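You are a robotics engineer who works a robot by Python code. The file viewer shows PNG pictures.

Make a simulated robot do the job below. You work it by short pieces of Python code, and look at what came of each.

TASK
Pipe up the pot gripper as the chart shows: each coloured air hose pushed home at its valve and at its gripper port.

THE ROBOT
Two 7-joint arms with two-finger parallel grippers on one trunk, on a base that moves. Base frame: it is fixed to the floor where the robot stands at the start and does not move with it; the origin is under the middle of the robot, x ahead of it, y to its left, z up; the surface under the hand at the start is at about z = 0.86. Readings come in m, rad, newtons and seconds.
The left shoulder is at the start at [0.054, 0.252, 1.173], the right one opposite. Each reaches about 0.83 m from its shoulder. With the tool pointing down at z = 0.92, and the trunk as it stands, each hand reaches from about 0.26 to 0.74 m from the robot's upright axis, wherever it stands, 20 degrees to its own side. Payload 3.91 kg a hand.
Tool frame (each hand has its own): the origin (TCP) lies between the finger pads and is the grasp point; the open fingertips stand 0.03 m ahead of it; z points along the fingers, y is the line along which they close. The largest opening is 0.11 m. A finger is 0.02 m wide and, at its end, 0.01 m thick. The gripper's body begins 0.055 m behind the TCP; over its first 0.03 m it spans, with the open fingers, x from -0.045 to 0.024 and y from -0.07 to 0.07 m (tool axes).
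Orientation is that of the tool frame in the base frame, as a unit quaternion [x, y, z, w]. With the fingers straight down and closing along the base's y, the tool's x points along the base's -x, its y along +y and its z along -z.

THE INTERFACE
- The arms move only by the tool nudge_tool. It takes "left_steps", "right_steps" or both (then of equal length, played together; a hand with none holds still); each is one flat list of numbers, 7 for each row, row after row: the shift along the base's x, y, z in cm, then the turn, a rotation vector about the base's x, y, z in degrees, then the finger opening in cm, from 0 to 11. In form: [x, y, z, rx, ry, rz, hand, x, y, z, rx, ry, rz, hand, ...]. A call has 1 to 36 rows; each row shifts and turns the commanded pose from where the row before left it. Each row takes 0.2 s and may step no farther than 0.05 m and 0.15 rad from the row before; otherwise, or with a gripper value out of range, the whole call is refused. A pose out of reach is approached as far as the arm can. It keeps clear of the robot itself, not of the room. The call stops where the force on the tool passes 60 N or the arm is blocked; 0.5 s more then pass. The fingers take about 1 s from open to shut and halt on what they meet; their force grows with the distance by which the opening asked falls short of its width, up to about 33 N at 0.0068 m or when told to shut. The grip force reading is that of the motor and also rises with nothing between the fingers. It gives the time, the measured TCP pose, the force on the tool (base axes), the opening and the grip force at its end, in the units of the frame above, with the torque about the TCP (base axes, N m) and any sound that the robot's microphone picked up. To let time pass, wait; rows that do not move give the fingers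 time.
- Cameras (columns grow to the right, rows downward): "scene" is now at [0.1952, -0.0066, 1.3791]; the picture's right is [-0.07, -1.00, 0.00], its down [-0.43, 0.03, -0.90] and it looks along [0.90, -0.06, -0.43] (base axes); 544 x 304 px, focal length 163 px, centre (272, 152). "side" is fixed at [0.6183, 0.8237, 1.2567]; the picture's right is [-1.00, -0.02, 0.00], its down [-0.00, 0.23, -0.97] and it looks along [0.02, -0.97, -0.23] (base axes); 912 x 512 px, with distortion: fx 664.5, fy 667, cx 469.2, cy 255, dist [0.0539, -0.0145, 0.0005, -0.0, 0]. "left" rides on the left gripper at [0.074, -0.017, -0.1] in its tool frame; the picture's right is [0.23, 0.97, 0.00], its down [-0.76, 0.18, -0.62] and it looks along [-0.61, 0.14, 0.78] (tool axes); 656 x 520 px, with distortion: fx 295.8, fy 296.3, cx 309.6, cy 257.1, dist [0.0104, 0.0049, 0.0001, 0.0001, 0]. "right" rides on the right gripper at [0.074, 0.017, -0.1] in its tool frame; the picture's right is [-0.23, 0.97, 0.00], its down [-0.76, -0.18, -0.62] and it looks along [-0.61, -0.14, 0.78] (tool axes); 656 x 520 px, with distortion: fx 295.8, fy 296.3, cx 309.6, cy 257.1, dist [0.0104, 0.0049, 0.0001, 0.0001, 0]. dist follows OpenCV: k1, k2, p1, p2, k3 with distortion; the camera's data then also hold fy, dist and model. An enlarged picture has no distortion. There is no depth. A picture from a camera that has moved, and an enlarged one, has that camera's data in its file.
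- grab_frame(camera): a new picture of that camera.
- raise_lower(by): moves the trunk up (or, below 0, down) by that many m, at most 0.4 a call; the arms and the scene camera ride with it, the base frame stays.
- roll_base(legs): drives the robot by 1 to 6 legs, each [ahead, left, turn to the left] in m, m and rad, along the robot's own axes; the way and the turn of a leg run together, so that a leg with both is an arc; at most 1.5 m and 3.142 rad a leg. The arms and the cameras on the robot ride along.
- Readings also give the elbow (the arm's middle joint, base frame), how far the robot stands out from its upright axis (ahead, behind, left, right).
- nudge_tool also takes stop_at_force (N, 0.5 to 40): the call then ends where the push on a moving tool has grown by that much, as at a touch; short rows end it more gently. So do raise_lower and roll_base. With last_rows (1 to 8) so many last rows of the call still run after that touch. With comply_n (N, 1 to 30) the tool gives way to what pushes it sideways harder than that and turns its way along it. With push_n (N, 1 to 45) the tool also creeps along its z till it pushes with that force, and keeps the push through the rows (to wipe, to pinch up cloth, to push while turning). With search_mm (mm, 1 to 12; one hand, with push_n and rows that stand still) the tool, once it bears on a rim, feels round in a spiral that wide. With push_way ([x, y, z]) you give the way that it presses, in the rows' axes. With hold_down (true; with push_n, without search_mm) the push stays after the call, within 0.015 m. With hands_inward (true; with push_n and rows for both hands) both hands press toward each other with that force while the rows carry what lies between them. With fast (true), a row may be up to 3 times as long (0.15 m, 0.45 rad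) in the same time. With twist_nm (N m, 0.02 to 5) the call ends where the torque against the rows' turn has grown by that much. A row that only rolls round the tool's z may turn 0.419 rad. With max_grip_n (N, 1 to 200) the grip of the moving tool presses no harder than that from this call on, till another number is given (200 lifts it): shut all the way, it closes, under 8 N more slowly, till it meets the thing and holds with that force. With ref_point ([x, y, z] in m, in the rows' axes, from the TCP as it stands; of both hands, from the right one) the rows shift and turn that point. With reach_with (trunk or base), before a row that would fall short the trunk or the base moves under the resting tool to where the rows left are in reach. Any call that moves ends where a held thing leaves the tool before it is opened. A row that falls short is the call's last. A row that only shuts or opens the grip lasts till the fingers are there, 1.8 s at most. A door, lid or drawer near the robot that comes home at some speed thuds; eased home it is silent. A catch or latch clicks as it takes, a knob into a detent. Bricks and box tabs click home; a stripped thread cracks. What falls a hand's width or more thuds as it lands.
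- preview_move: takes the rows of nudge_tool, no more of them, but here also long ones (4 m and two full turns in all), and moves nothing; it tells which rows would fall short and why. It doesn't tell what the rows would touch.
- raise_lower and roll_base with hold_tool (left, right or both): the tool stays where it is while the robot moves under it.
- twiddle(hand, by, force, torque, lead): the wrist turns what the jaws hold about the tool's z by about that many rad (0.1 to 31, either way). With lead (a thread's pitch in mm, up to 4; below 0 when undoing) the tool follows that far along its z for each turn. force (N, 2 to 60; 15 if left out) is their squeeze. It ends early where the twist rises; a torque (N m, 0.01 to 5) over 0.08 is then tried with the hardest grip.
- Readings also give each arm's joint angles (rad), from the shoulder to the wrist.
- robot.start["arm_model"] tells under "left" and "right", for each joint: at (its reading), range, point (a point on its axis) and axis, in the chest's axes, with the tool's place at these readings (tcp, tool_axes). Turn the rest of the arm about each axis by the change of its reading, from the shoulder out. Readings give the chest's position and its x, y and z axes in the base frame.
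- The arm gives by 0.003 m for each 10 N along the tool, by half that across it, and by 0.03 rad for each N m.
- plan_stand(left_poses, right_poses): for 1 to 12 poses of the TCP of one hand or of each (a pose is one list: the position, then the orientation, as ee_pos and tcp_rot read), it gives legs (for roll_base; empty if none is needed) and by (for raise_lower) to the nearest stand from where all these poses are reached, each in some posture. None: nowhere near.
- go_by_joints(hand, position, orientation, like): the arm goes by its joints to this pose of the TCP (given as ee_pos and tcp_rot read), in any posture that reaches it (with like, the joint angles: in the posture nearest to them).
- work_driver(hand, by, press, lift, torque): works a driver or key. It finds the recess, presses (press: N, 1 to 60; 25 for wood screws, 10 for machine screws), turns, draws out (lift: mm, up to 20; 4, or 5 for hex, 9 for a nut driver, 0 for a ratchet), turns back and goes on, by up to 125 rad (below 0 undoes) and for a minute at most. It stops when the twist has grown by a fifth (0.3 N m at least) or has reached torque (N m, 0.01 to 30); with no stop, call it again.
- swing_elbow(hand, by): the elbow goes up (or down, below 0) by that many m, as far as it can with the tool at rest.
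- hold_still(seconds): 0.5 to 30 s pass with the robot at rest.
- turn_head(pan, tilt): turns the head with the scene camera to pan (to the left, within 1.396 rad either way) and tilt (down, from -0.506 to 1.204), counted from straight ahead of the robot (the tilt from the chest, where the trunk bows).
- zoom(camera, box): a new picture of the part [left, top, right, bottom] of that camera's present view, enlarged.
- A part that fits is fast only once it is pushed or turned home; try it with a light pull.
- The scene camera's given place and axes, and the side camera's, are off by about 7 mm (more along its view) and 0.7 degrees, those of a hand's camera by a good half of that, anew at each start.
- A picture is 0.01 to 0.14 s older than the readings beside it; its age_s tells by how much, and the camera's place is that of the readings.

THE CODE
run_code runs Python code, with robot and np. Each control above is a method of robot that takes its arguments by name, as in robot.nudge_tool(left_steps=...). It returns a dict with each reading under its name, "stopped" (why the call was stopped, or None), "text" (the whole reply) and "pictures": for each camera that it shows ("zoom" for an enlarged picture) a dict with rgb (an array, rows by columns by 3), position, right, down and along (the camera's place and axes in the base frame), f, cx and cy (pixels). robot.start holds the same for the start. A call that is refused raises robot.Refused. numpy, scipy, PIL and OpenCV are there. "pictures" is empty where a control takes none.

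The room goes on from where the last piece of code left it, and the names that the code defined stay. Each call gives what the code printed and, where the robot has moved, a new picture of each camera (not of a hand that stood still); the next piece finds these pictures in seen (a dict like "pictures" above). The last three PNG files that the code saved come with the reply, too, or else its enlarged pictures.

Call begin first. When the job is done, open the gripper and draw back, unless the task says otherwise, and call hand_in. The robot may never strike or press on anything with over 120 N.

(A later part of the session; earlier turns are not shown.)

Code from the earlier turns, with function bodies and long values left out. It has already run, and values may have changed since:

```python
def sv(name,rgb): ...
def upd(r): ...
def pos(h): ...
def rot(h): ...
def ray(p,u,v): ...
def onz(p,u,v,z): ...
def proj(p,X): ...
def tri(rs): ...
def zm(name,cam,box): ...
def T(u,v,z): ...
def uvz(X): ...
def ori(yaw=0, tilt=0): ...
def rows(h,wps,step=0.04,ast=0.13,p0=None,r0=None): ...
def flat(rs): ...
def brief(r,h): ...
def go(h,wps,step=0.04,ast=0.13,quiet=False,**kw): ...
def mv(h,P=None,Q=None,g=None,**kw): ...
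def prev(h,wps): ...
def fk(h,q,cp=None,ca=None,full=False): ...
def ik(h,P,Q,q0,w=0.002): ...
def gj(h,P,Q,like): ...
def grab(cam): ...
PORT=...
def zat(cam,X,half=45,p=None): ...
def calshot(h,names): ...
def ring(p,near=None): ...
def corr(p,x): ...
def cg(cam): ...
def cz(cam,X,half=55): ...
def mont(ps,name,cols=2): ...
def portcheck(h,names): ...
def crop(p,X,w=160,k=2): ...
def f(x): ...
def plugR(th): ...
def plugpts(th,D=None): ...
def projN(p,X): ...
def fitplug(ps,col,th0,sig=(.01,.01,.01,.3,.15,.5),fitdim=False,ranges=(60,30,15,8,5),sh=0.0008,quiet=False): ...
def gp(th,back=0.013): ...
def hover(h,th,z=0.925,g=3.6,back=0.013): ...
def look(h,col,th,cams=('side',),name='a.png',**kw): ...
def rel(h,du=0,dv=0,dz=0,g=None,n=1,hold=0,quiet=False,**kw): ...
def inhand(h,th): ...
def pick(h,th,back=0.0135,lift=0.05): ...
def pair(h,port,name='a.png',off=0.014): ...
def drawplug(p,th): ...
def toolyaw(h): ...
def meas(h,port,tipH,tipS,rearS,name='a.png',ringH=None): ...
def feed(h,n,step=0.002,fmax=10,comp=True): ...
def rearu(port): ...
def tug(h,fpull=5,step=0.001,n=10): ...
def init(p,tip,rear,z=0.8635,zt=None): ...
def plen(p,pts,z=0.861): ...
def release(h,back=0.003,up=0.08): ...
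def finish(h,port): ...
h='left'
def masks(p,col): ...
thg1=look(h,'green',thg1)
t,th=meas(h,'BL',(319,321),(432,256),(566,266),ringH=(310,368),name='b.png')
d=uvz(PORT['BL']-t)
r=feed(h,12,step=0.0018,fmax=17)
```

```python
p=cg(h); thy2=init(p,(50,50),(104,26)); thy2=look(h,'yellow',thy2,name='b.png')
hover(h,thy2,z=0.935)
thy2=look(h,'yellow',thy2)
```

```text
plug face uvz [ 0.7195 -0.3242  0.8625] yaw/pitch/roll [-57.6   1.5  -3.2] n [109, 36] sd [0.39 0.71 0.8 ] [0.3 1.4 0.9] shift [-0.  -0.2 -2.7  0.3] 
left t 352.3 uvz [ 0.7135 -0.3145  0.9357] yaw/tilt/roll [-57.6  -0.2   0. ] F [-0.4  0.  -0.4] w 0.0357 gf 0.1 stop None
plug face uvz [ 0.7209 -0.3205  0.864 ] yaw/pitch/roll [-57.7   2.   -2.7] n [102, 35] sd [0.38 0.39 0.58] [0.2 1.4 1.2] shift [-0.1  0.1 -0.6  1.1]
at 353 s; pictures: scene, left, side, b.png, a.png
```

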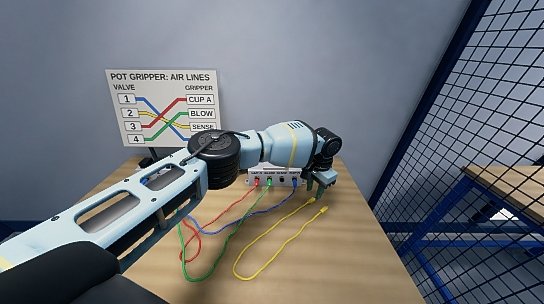

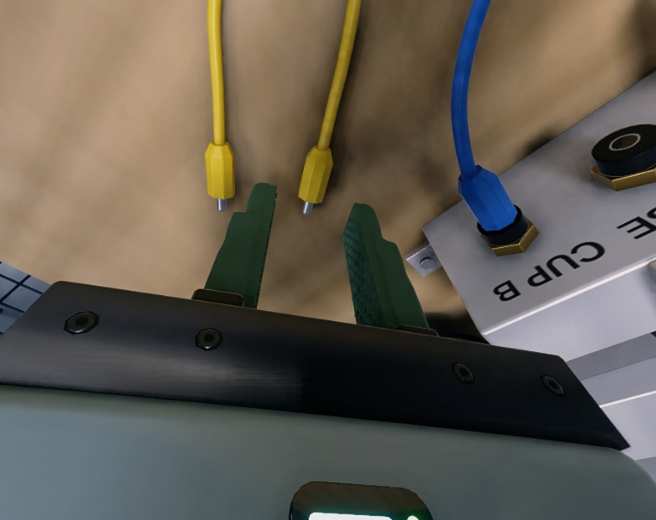

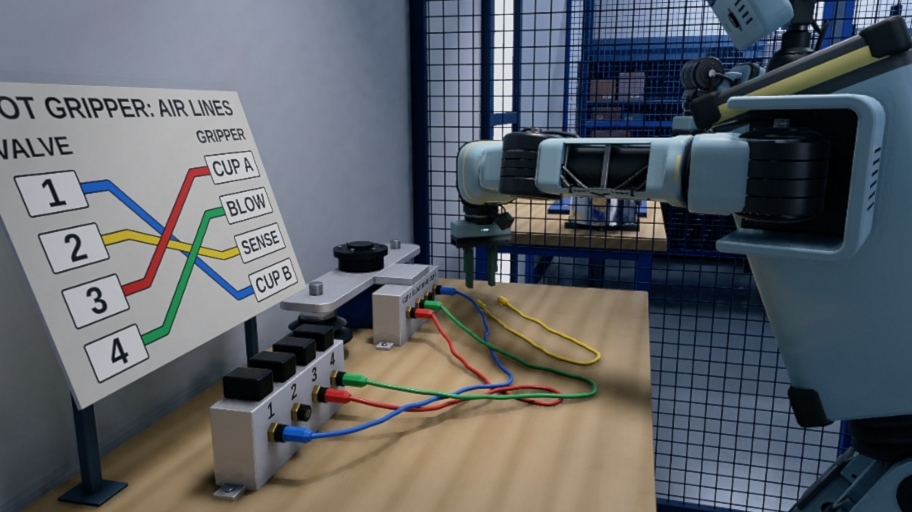

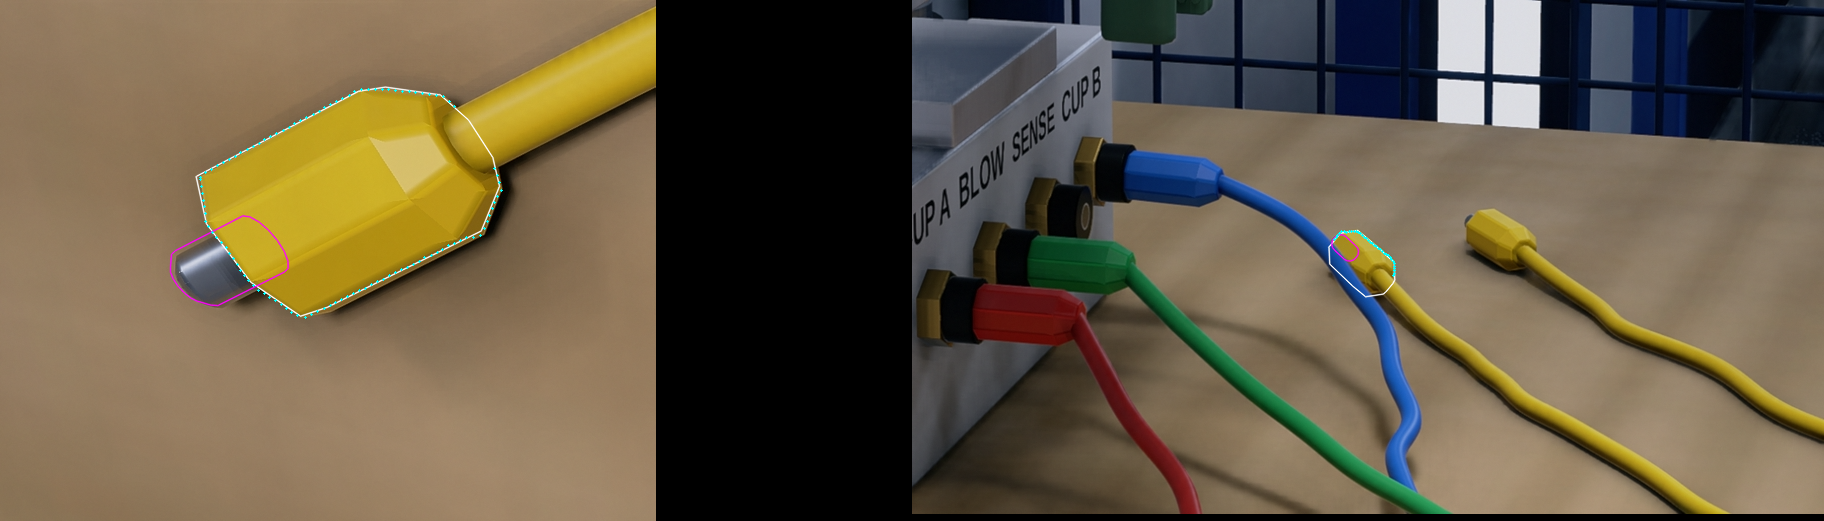

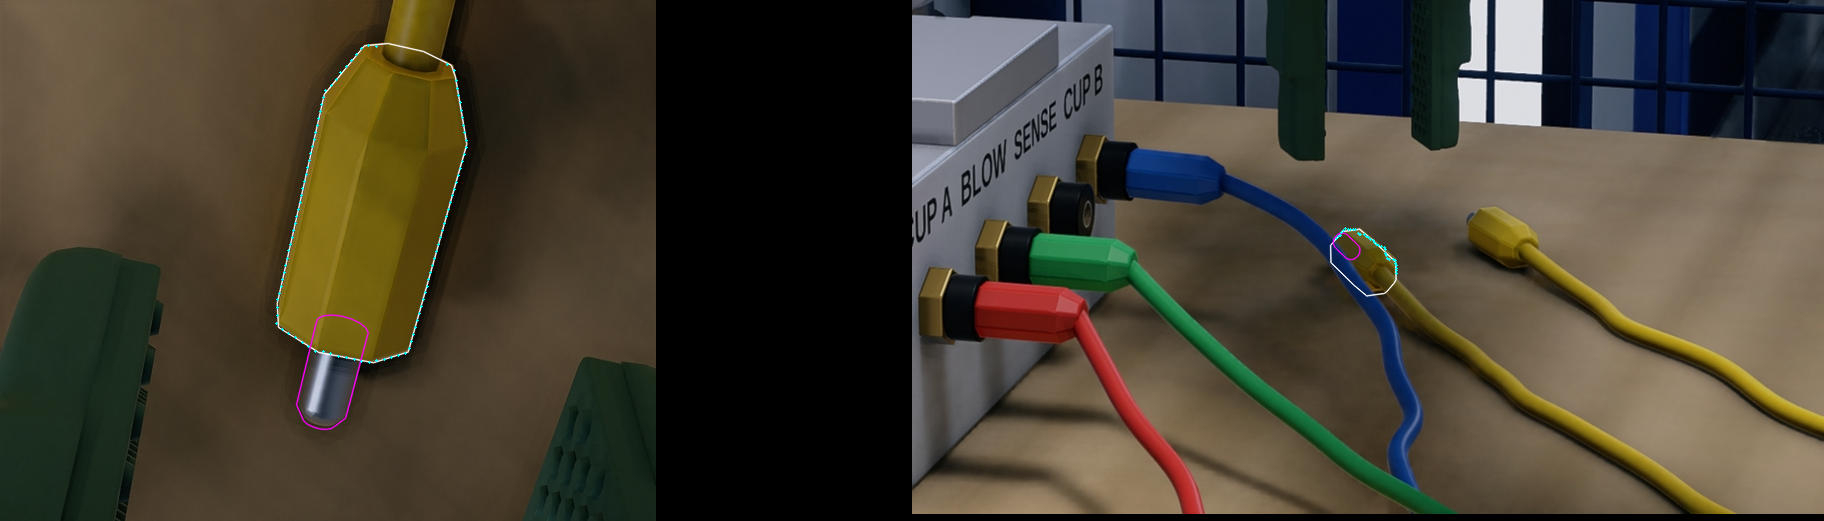

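```python
thy2[1]=-0.321
c=gp(thy2,0.014)
r=mv(h,np.r_[c[:2],0.90],ori(np.degrees(thy2[3])),step=0.005,stop_at_force=4)
if not r['stopped']:
    th=pick(h,thy2,back=0.014,lift=0.06)
    go(h,[(T(0.66,-0.27,1.10),ori(-50),0),(T(0.60,-0.12,1.22),ori(-30),0)],step=0.02); sv('b.png',grab('side')['rgb'])
    go(h,[(T(0.61,0.10,1.19),ori(-5),0),(T(0.66,0.26,1.08),ori(0),0)],step=0.02)
```

```text
left t 354.8 uvz [ 0.714  -0.308   0.8979] yaw/tilt/roll [-57.6  -0.3  -0. ] F [ 0.6 -0.5 -0.5] w 0.0357 gf 0.0 stop None
left t 357.3 uvz [ 0.7123 -0.3083  0.8891] yaw/tilt/roll [-57.7   0.4   0. ] F [0.4 0.4 1. ] w 0.0357 gf 0.4 stop stopped in row 6 (left hand): the force on the tool changed by as much as was asked; the commanded pose now lies on the row's line, as far along as the tool got
   ! stopped in row 6 (left hand): the force on the tool changed by as much as was asked; the commanded pose now lies on the row's line, as far along as the tool got
left t 359.3 uvz [ 0.7124 -0.3081  0.8918] yaw/tilt/roll [-57.7   0.4   0. ] F [-0.7  0.2  0.5] w 0.0138 gf 32.8 stop None
left t 360.7 uvz [ 0.7142 -0.3092  0.9501] yaw/tilt/roll [-57.7   0.4   0. ] F [ 0.8  0.5 -0.3] w 0.0138 gf 33.2 stop None
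left t 365.2 uvz [ 0.6    -0.1193  1.222 ] yaw/tilt/roll [-30.1  -0.2  -0.1] F [ 0.1  0.3 -0.4] w 0.0138 gf 32.9 stop None
left t 370.7 uvz [0.6607 0.2592 1.0786] yaw/tilt/roll [-0.3  0.2  0.3] F [-0.2 -0.  -0.9] w 0.0138 gf 33.1 stop None
at 371 s; pictures: scene, left, side, b.png
```

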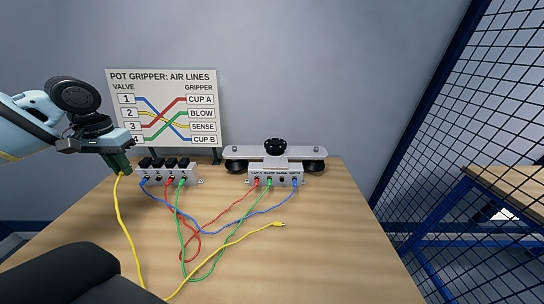

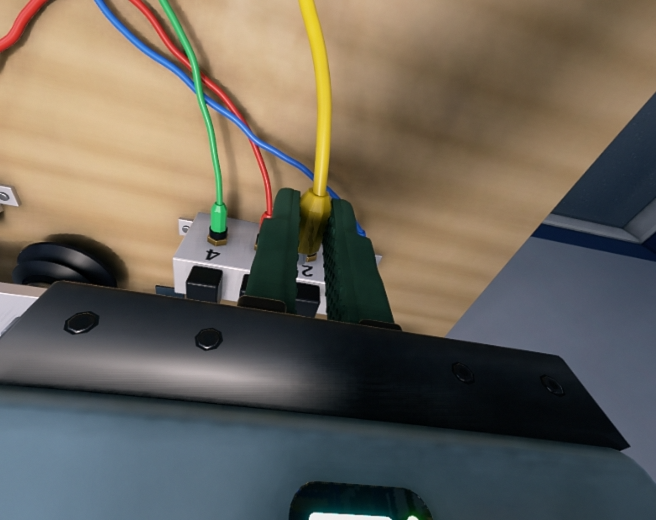

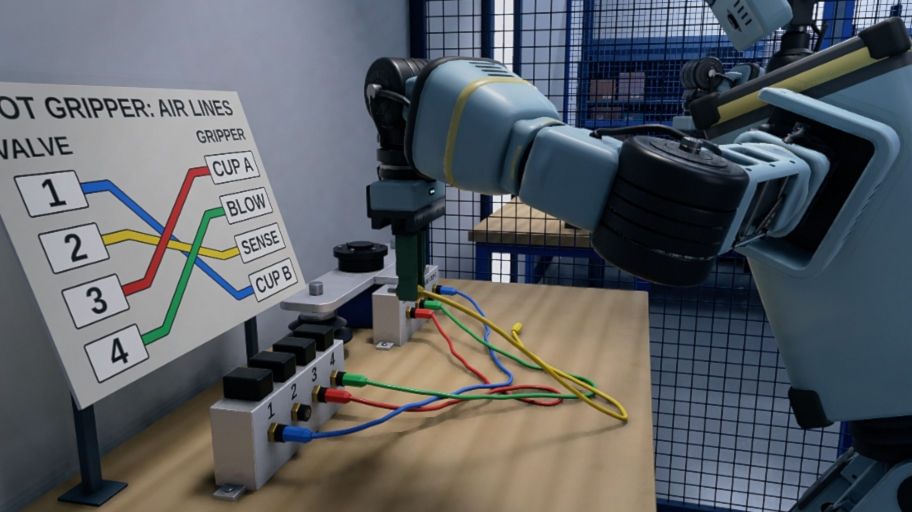

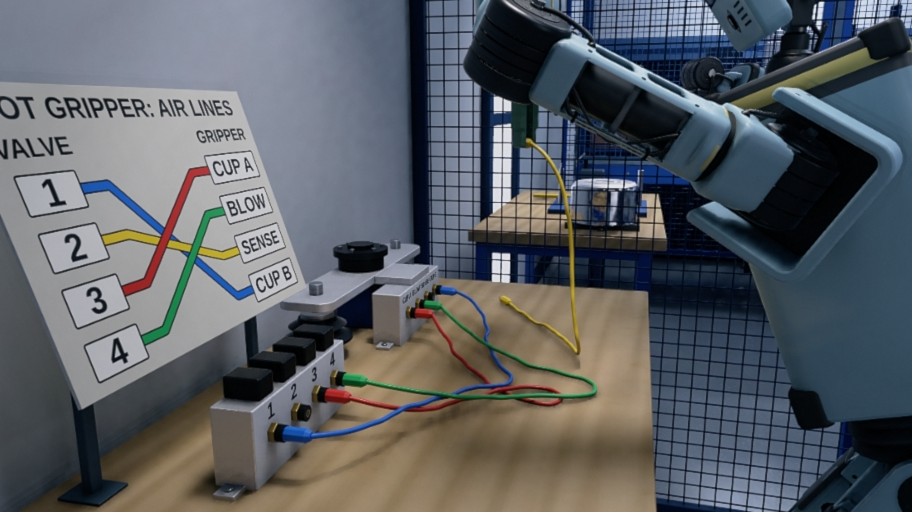

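```python
go(h,[(T(0.71,0.2883,1.0),ori(0,0),0),(T(0.728,0.2883,0.955),ori(0,0),0),(T(0.7375,0.2883,0.9335),ori(0,0),0),(None,None,0)],step=0.012)
pair(h,'v2')
```

```text
left t 374.7 uvz [0.7368 0.2882 0.9321] yaw/tilt/roll [ 0.1 -0.   0.1] F [ 0.9  0.9 -0.6] w 0.0138 gf 33.1 stop None
left t 375.4 uvz [0.7354 0.2893 0.9336] yaw/tilt/roll [ 0.1 -0.   0. ] F [ 0.  -0.2 -0.5] w 0.0138 gf 32.8 stop None
port at [277.5 450.3] ring None
port at [349.7 244. ] ring (array([349.7554, 243.7961]), 37.4315299987793, 44.032962799072266)
at 375 s; pictures: scene, left, side, a.png
```

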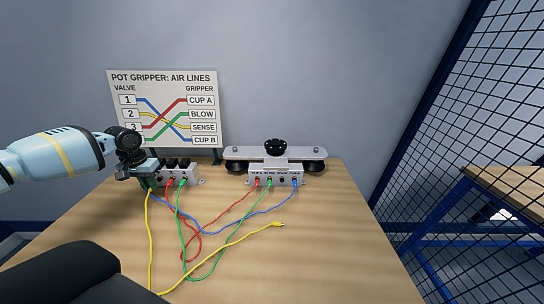

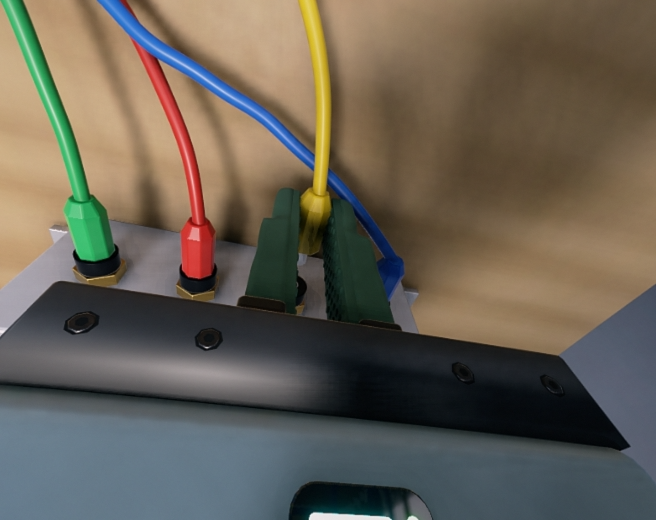

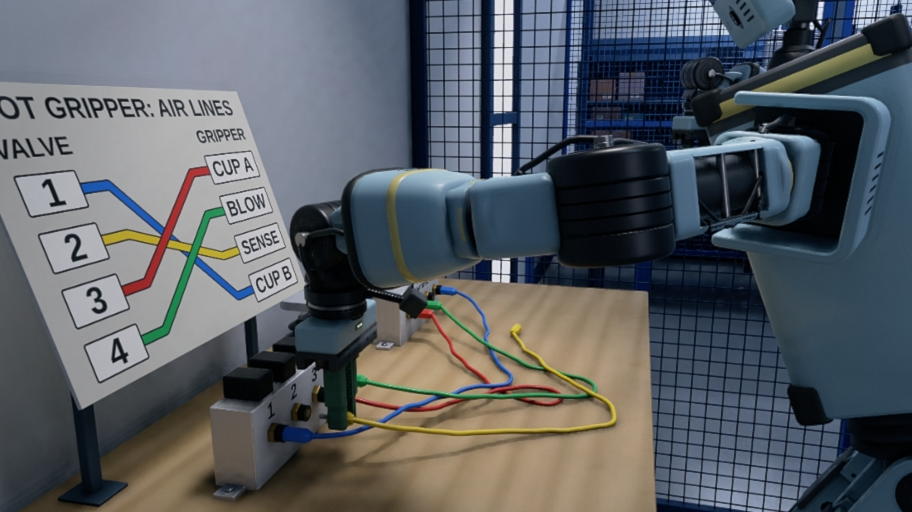

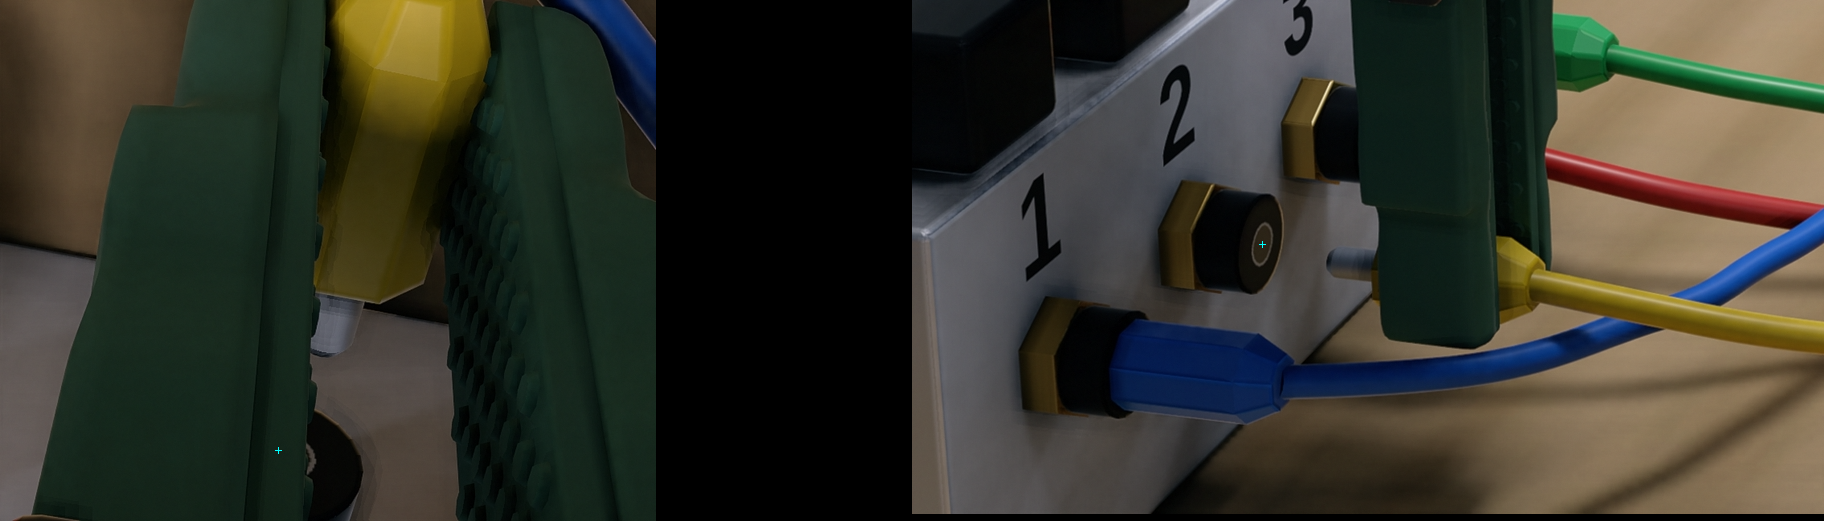

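```python
t,th=meas(h,'v2',(326,337),(418,262),(621,285),ringH=(281,459),name='b.png')
d=uvz(PORT['v2']-t)
rel(h,du=d[0]-0.004,dv=d[1],dz=d[2],n=3,hold=2)
pair(h,'v2',off=0.004)
```

```text
tip-port mm [-15.6    1.55  -1.45] err [0.6, 0.6] len 41.3 pitch -1.3 yaw 0.1 tip in tool [-26.4   0.5  30. ]
left t 376.4 uvz [0.7468 0.2879 0.9355] yaw/tilt/roll [ 0.1 -0.   0. ] F [ 0.2 -0.2  0.4] w 0.0138 gf 32.8 stop None
left t 377.0 uvz [0.7467 0.288  0.9354] yaw/tilt/roll [ 0.1 -0.   0. ] F [ 1.4 -0.3 -1.3] w 0.0138 gf 32.9 stop None
port at [294.4 383. ] ring None
port at [397.6 250.3] ring None
at 377 s; pictures: scene, left, side, b.png, a.png
```

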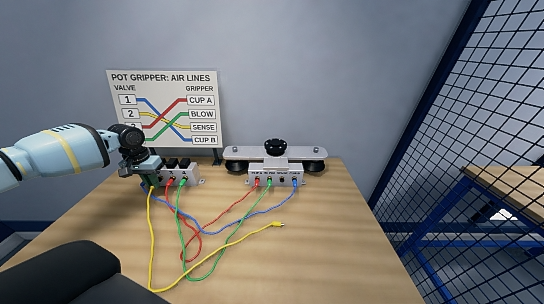

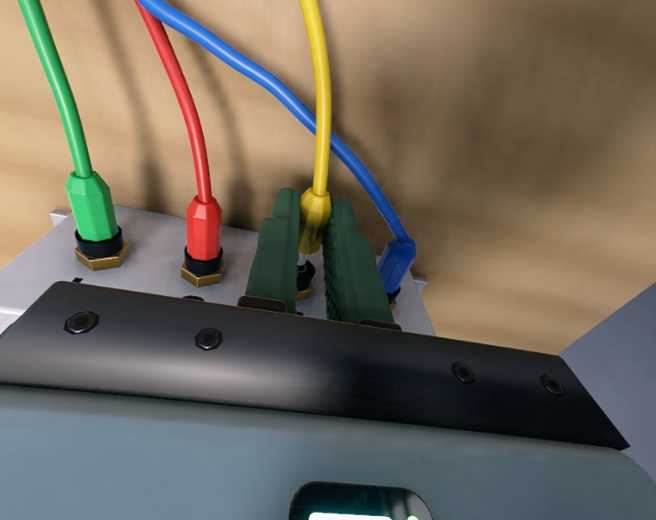

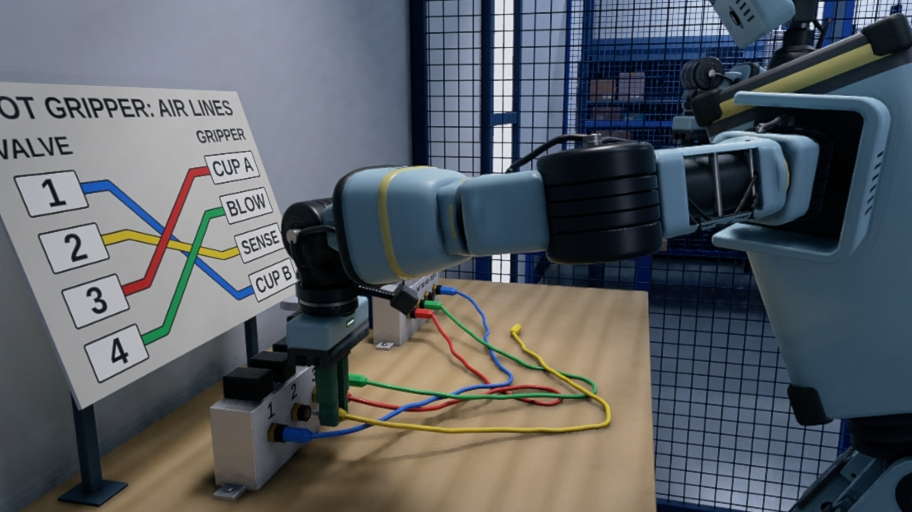

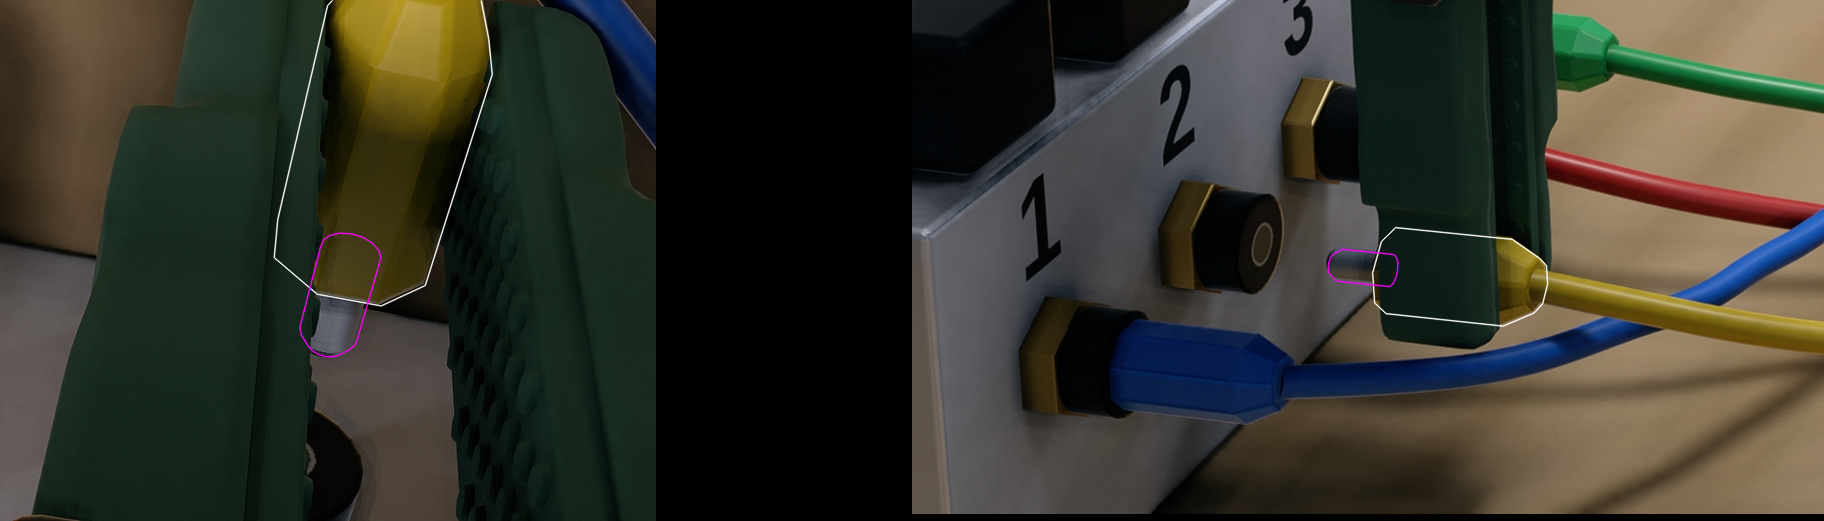

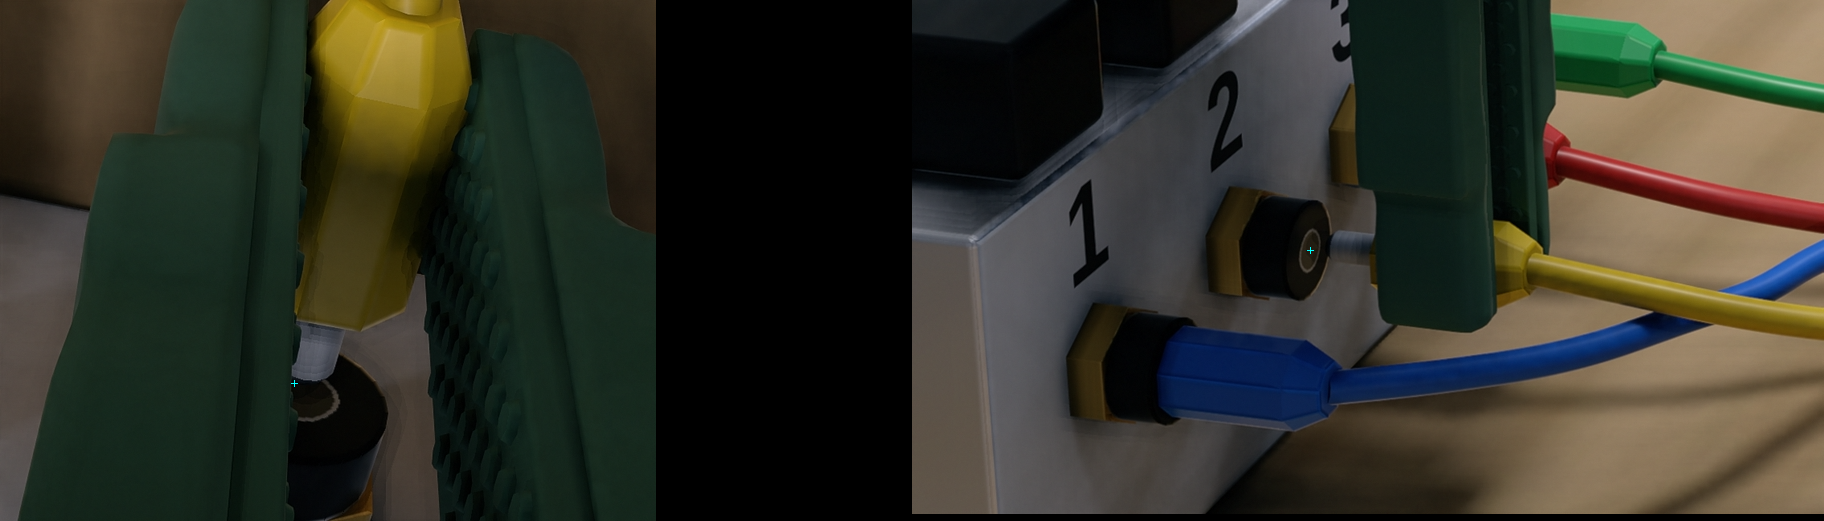

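```python
t,th=meas(h,'v2',(305,362),(414,245),(617,268),ringH=(303,397),name='b.png')
d=uvz(PORT['v2']-t)
rel(h,du=0.0015,dv=d[1],dz=d[2],hold=2)
r=feed(h,12,step=0.0018,fmax=17)
if 'snap' in r['text']: finish(h,'v2')
else: pair(h,'v2',off=0.0)
```

```text
tip-port mm [-3.96 -0.68  0.66] err [0.9, 0.9] len 41.4 pitch -1.5 yaw 0.1 tip in tool [-26.8  -0.4  29.7]
left t 377.6 uvz [0.7483 0.2872 0.934 ] yaw/tilt/roll [ 0.1 -0.   0. ] F [ 0.   0.9 -0.2] w 0.0138 gf 32.9 stop None
0 [752.  287.7 933.3] F [-0.  -0.1  0.2] Tq [-0.04 -0.01 -0.01] 0.0138 []
1 [752.1 288.8 933.2] F [-0.1  0.1 -0.2] Tq [-0.04  0.02  0.01] 0.0138 []
2 [754.9 286.4 934.1] F [-1.9 -0.5  0.1] Tq [-0.02  0.02  0.03] 0.0138 []
3 [754.6 287.1 933.2] F [-3.  -0.4 -0.1] Tq [0.02 0.05 0.  ] 0.0138 []
4 [757.  288.3 934.8] F [-2.8  0.   0. ] Tq [0.01 0.05 0.02] 0.0138 []
5 [758.3 288.4 933.8] F [-5.1 -0.1 -1.3] Tq [-0.01  0.17  0.02] 0.0138 []
6 [759.  287.7 933.2] F [-8.  -0.1  0.8] Tq [-0.02  0.18  0.01] 0.0138 []
7 [757.3 287.  934.4] F [-10.7   0.    0.9] Tq [0.02 0.21 0.04] 0.0138 []
8 [762.8 288.4 933.9] F [-9.9 -0.   0.3] Tq [-0.02  0.19 -0.03] 0.0138 []
9 [764.1 287.8 933.2] F [-9.2 -0.4  0.7] Tq [0.   0.18 0.  ] 0.0138 ['heard: snap']
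0 [764.2 287.9 933.3] F [-12.1  -1.9   1. ] Tq [-0.02  0.2  -0.03] 0.0138 []
1 [764.3 287.9 933.3] F [-14.3  -3.   -1.2] Tq [-0.06  0.27 -0.05] 0.0138 []
2 [764.3 287.8 933.4] F [-16.2  -0.7  -0.7] Tq [-0.02  0.24 -0.04] 0.0138 []
tug [764.2 287.8 933.3] [-12.4  -0.    0.6] []
tug [764.2 287.8 933.2] [-9.6 -0.1  0.6] []
tug [764.  287.9 933.1] [-5.3 -0.3  0.2] []
tug [764.  287.9 933. ] [-0.6 -0.2 -2.7] []
tug [763.9 287.8 933. ] [ 1.8  0.1 -3. ] []
tug [763.8 287.8 932.9] [ 4.7 -0.  -3.3] []
tug [763.6 287.8 932.8] [ 8.8  0.3 -3.7] []
left t 396.5 uvz [0.7638 0.2878 0.933 ] yaw/tilt/roll [ 0.1 -0.1  0.1] F [ 1.3 -0.4 -2.8] w 0.0138 gf 32.9 stop None
left t 399.8 uvz [0.741  0.2877 1.015 ] yaw/tilt/roll [ 0.1 -0.   0. ] F [ 0.  -0.2 -0.5] w 0.0296 gf 0.1 stop None
at 400 s; pictures: scene, left, side, b.png
```

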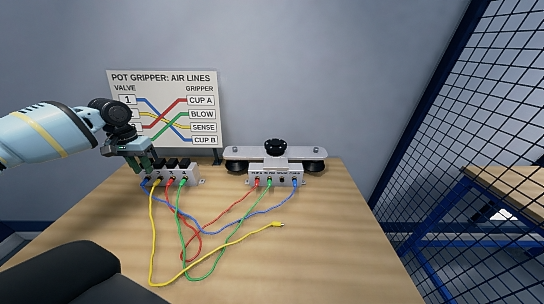

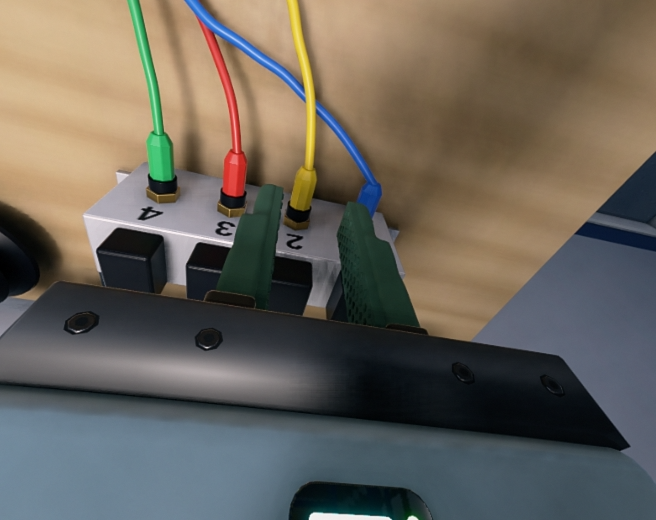

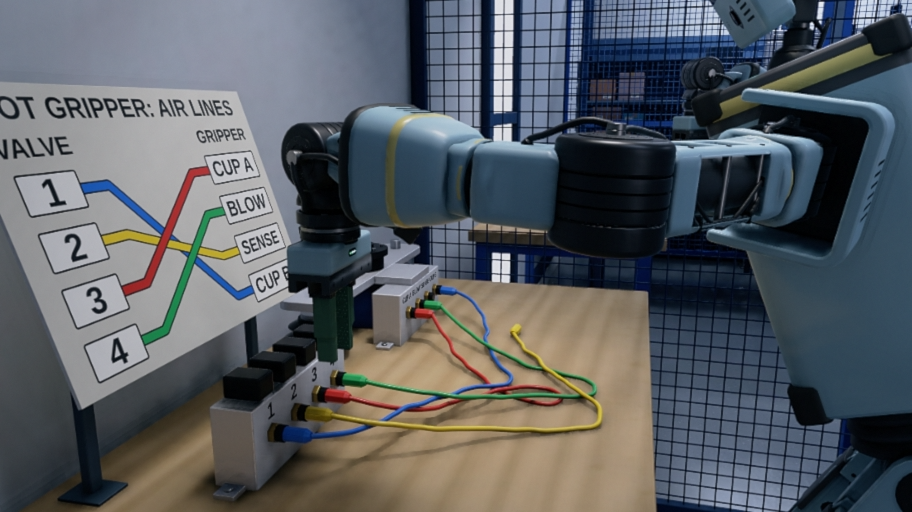

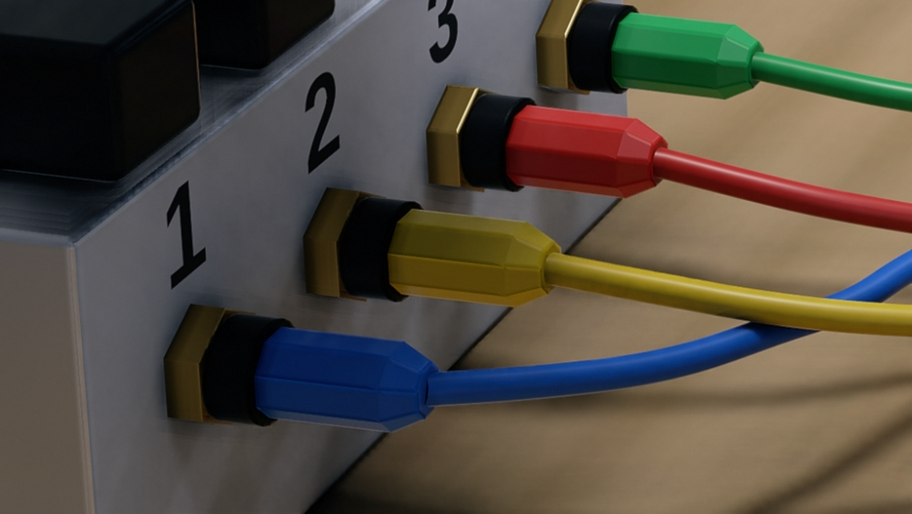

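```python
p=cg('scene'); thy1=init(p,(284,226),(272,224)); print(thy1,np.degrees(thy1[3]))
go(h,[(T(0.66,0.20,1.08),ori(-20),3.6),(T(0.61,-0.12,1.03),ori(-95),3.6)])
thy1=look(h,'yellow',thy1,name='b.png')
```

```text
[ 0.6184 -0.191   0.8635 -1.7695  0.      0.    ] -101.38330913903886
left t 403.3 uvz [ 0.6122 -0.1214  1.0297] yaw/tilt/roll [-95.   -0.2  -0.5] F [ 0.1  0.1 -0.6] w 0.0358 gf 0.1 stop None
plug face uvz [ 0.6169 -0.1863  0.8653] yaw/pitch/roll [-95.6  -0.2  -2.3] n [96, 65] sd [0.39 0.62 0.93] [0.4 1.  1.3] shift [0.1 0.1 1.1 0.9]
at 404 s; pictures: scene, left, side, b.png
```

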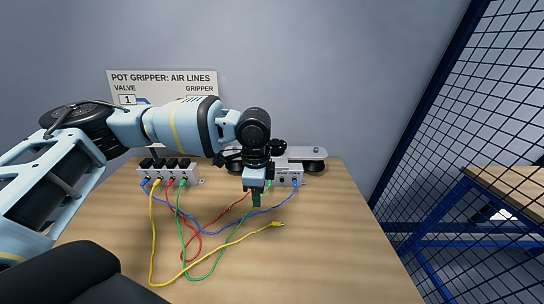

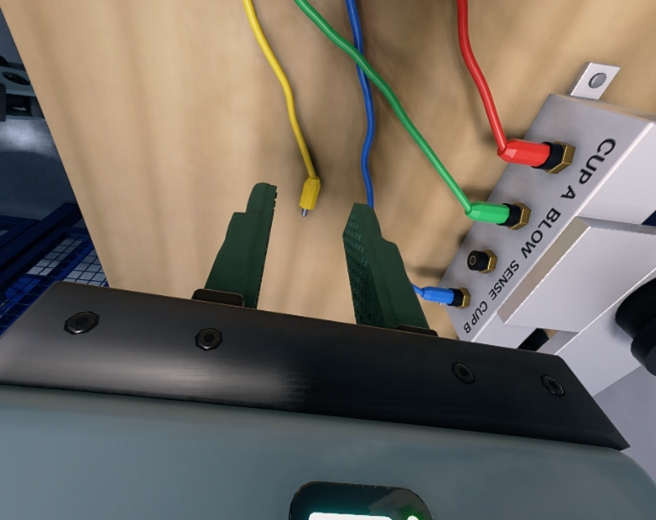

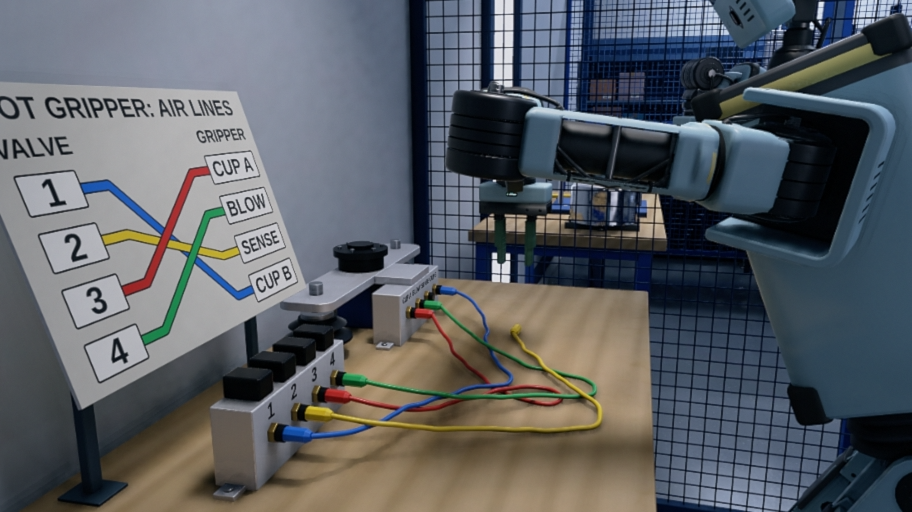

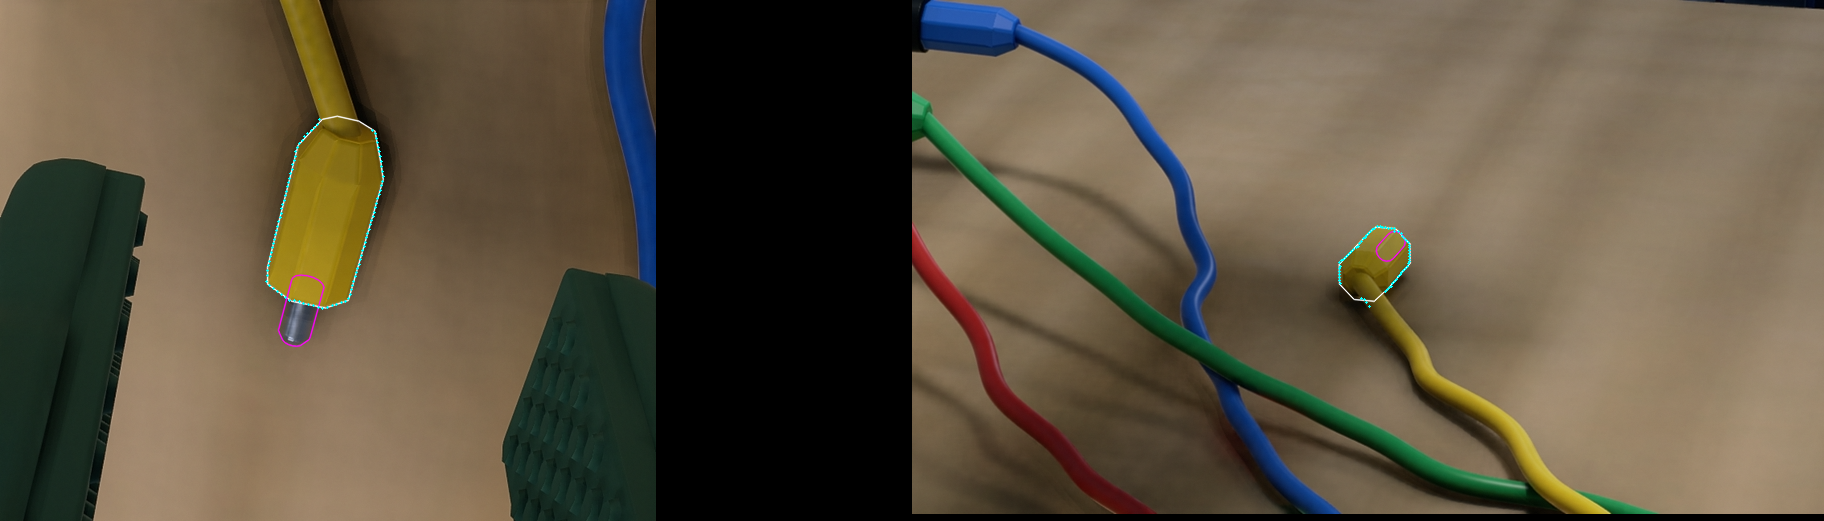

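```python
hover(h,thy1,z=0.93,g=3.2)
thy1=look(h,'yellow',thy1)
```

```text
left t 405.4 uvz [ 0.6184 -0.1722  0.9315] yaw/tilt/roll [-95.9   0.2   0.4] F [ 0.4 -0.8 -0.1] w 0.0318 gf 0.1 stop None
plug face uvz [ 0.6185 -0.1866  0.864 ] yaw/pitch/roll [-95.8  -0.2  -1.1] n [96, 48] sd [0.39 0.39 0.52] [0.3 1.2 0.9] shift [ 0.3 -0.   2.4  0. ]
at 406 s; pictures: scene, left, side, a.png
```

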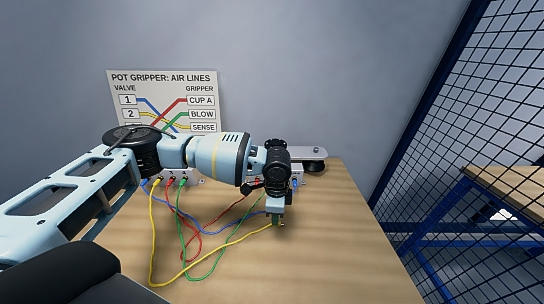

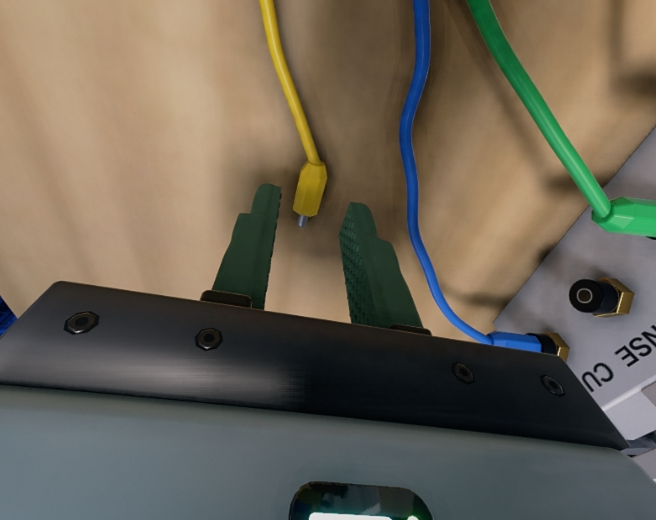

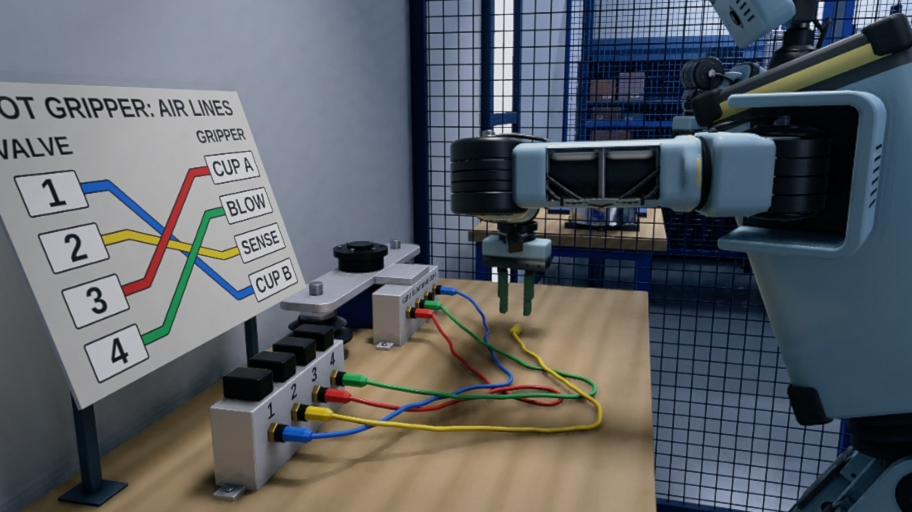

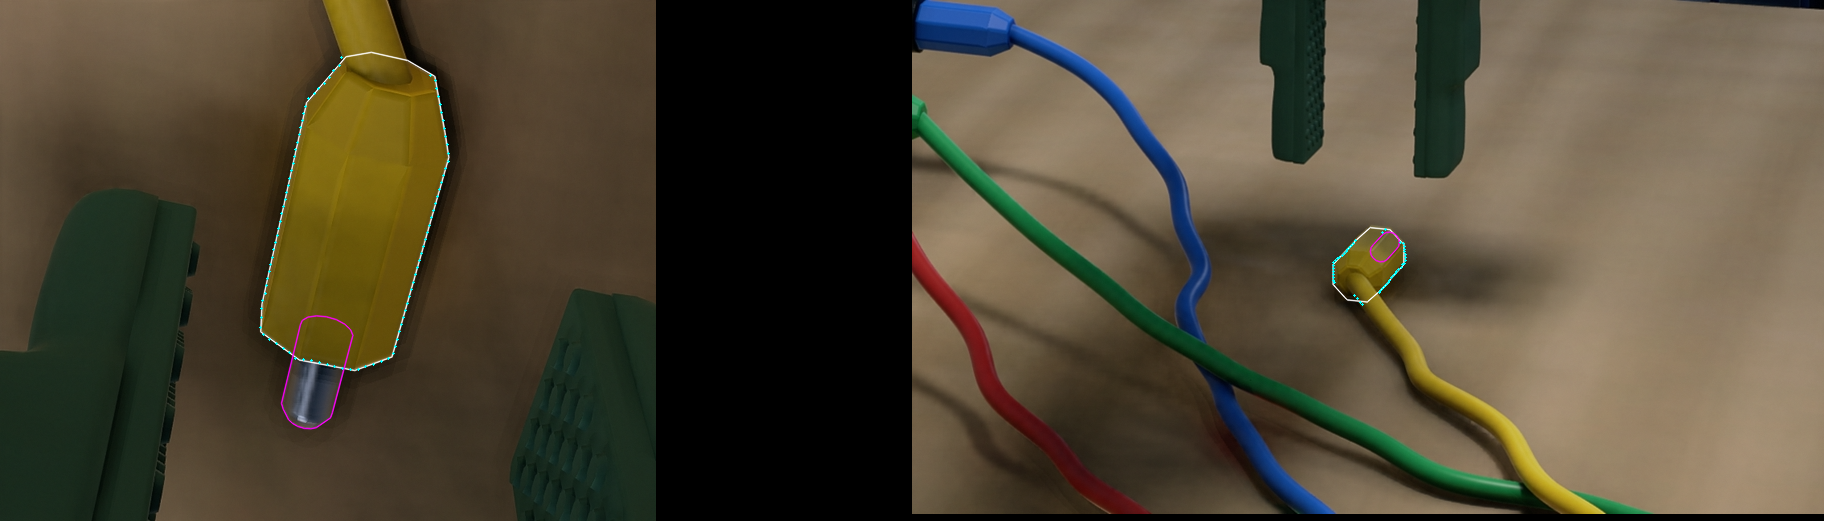

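```python
th=pick(h,thy1,back=0.014,lift=0.06)
go(h,[(T(0.65,-0.19,0.99),ori(-50),0),(T(0.705,-0.2018,0.975),ori(0,0.5),0)],step=0.012)
go(h,[(T(0.725,-0.2018,0.955),ori(0,0.5),0),(T(0.736,-0.2018,0.9335),ori(0,0.5),0),(None,None,0)],step=0.012)
pair(h,'SE')
```

```text
left t 408.1 uvz [ 0.619  -0.1724  0.8902] yaw/tilt/roll [-95.9  -0.2  -0.1] F [-0.6 -0.1  1.9] w 0.0318 gf 0.1 stop stopped in row 6 (left hand): the force on the tool changed by as much as was asked; the commanded pose now lies on the row's line, as far along as the tool got
   ! stopped in row 6 (left hand): the force on the tool changed by as much as was asked; the commanded pose now lies on the row's line, as far along as the tool got
left t 409.9 uvz [ 0.6187 -0.1728  0.8901] yaw/tilt/roll [-95.9  -0.2  -0.1] F [-0.6 -0.9 -0.2] w 0.0136 gf 32.8 stop None
left t 411.2 uvz [ 0.618  -0.1721  0.9504] yaw/tilt/roll [-95.7  -0.1   0.1] F [0.5 0.4 0. ] w 0.0136 gf 32.8 stop None
left t 414.4 uvz [ 0.7049 -0.2008  0.9746] yaw/tilt/roll [0.2 0.7 0.2] F [ 0.6  0.6 -0.1] w 0.0137 gf 33.0 stop None
left t 416.2 uvz [ 0.7372 -0.201   0.9336] yaw/tilt/roll [-0.3  0.3 -0.2] F [ 0.5 -0.3 -0.8] w 0.0137 gf 32.6 stop None
left t 416.7 uvz [ 0.7373 -0.2009  0.9337] yaw/tilt/roll [-0.1  0.1 -0.2] F [-0.   0.1  0. ] w 0.0136 gf 32.9 stop None
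port at [277.3 451.6] ring None
port at [387.3 251.6] ring None
at 417 s; pictures: scene, left, side, a.png
```

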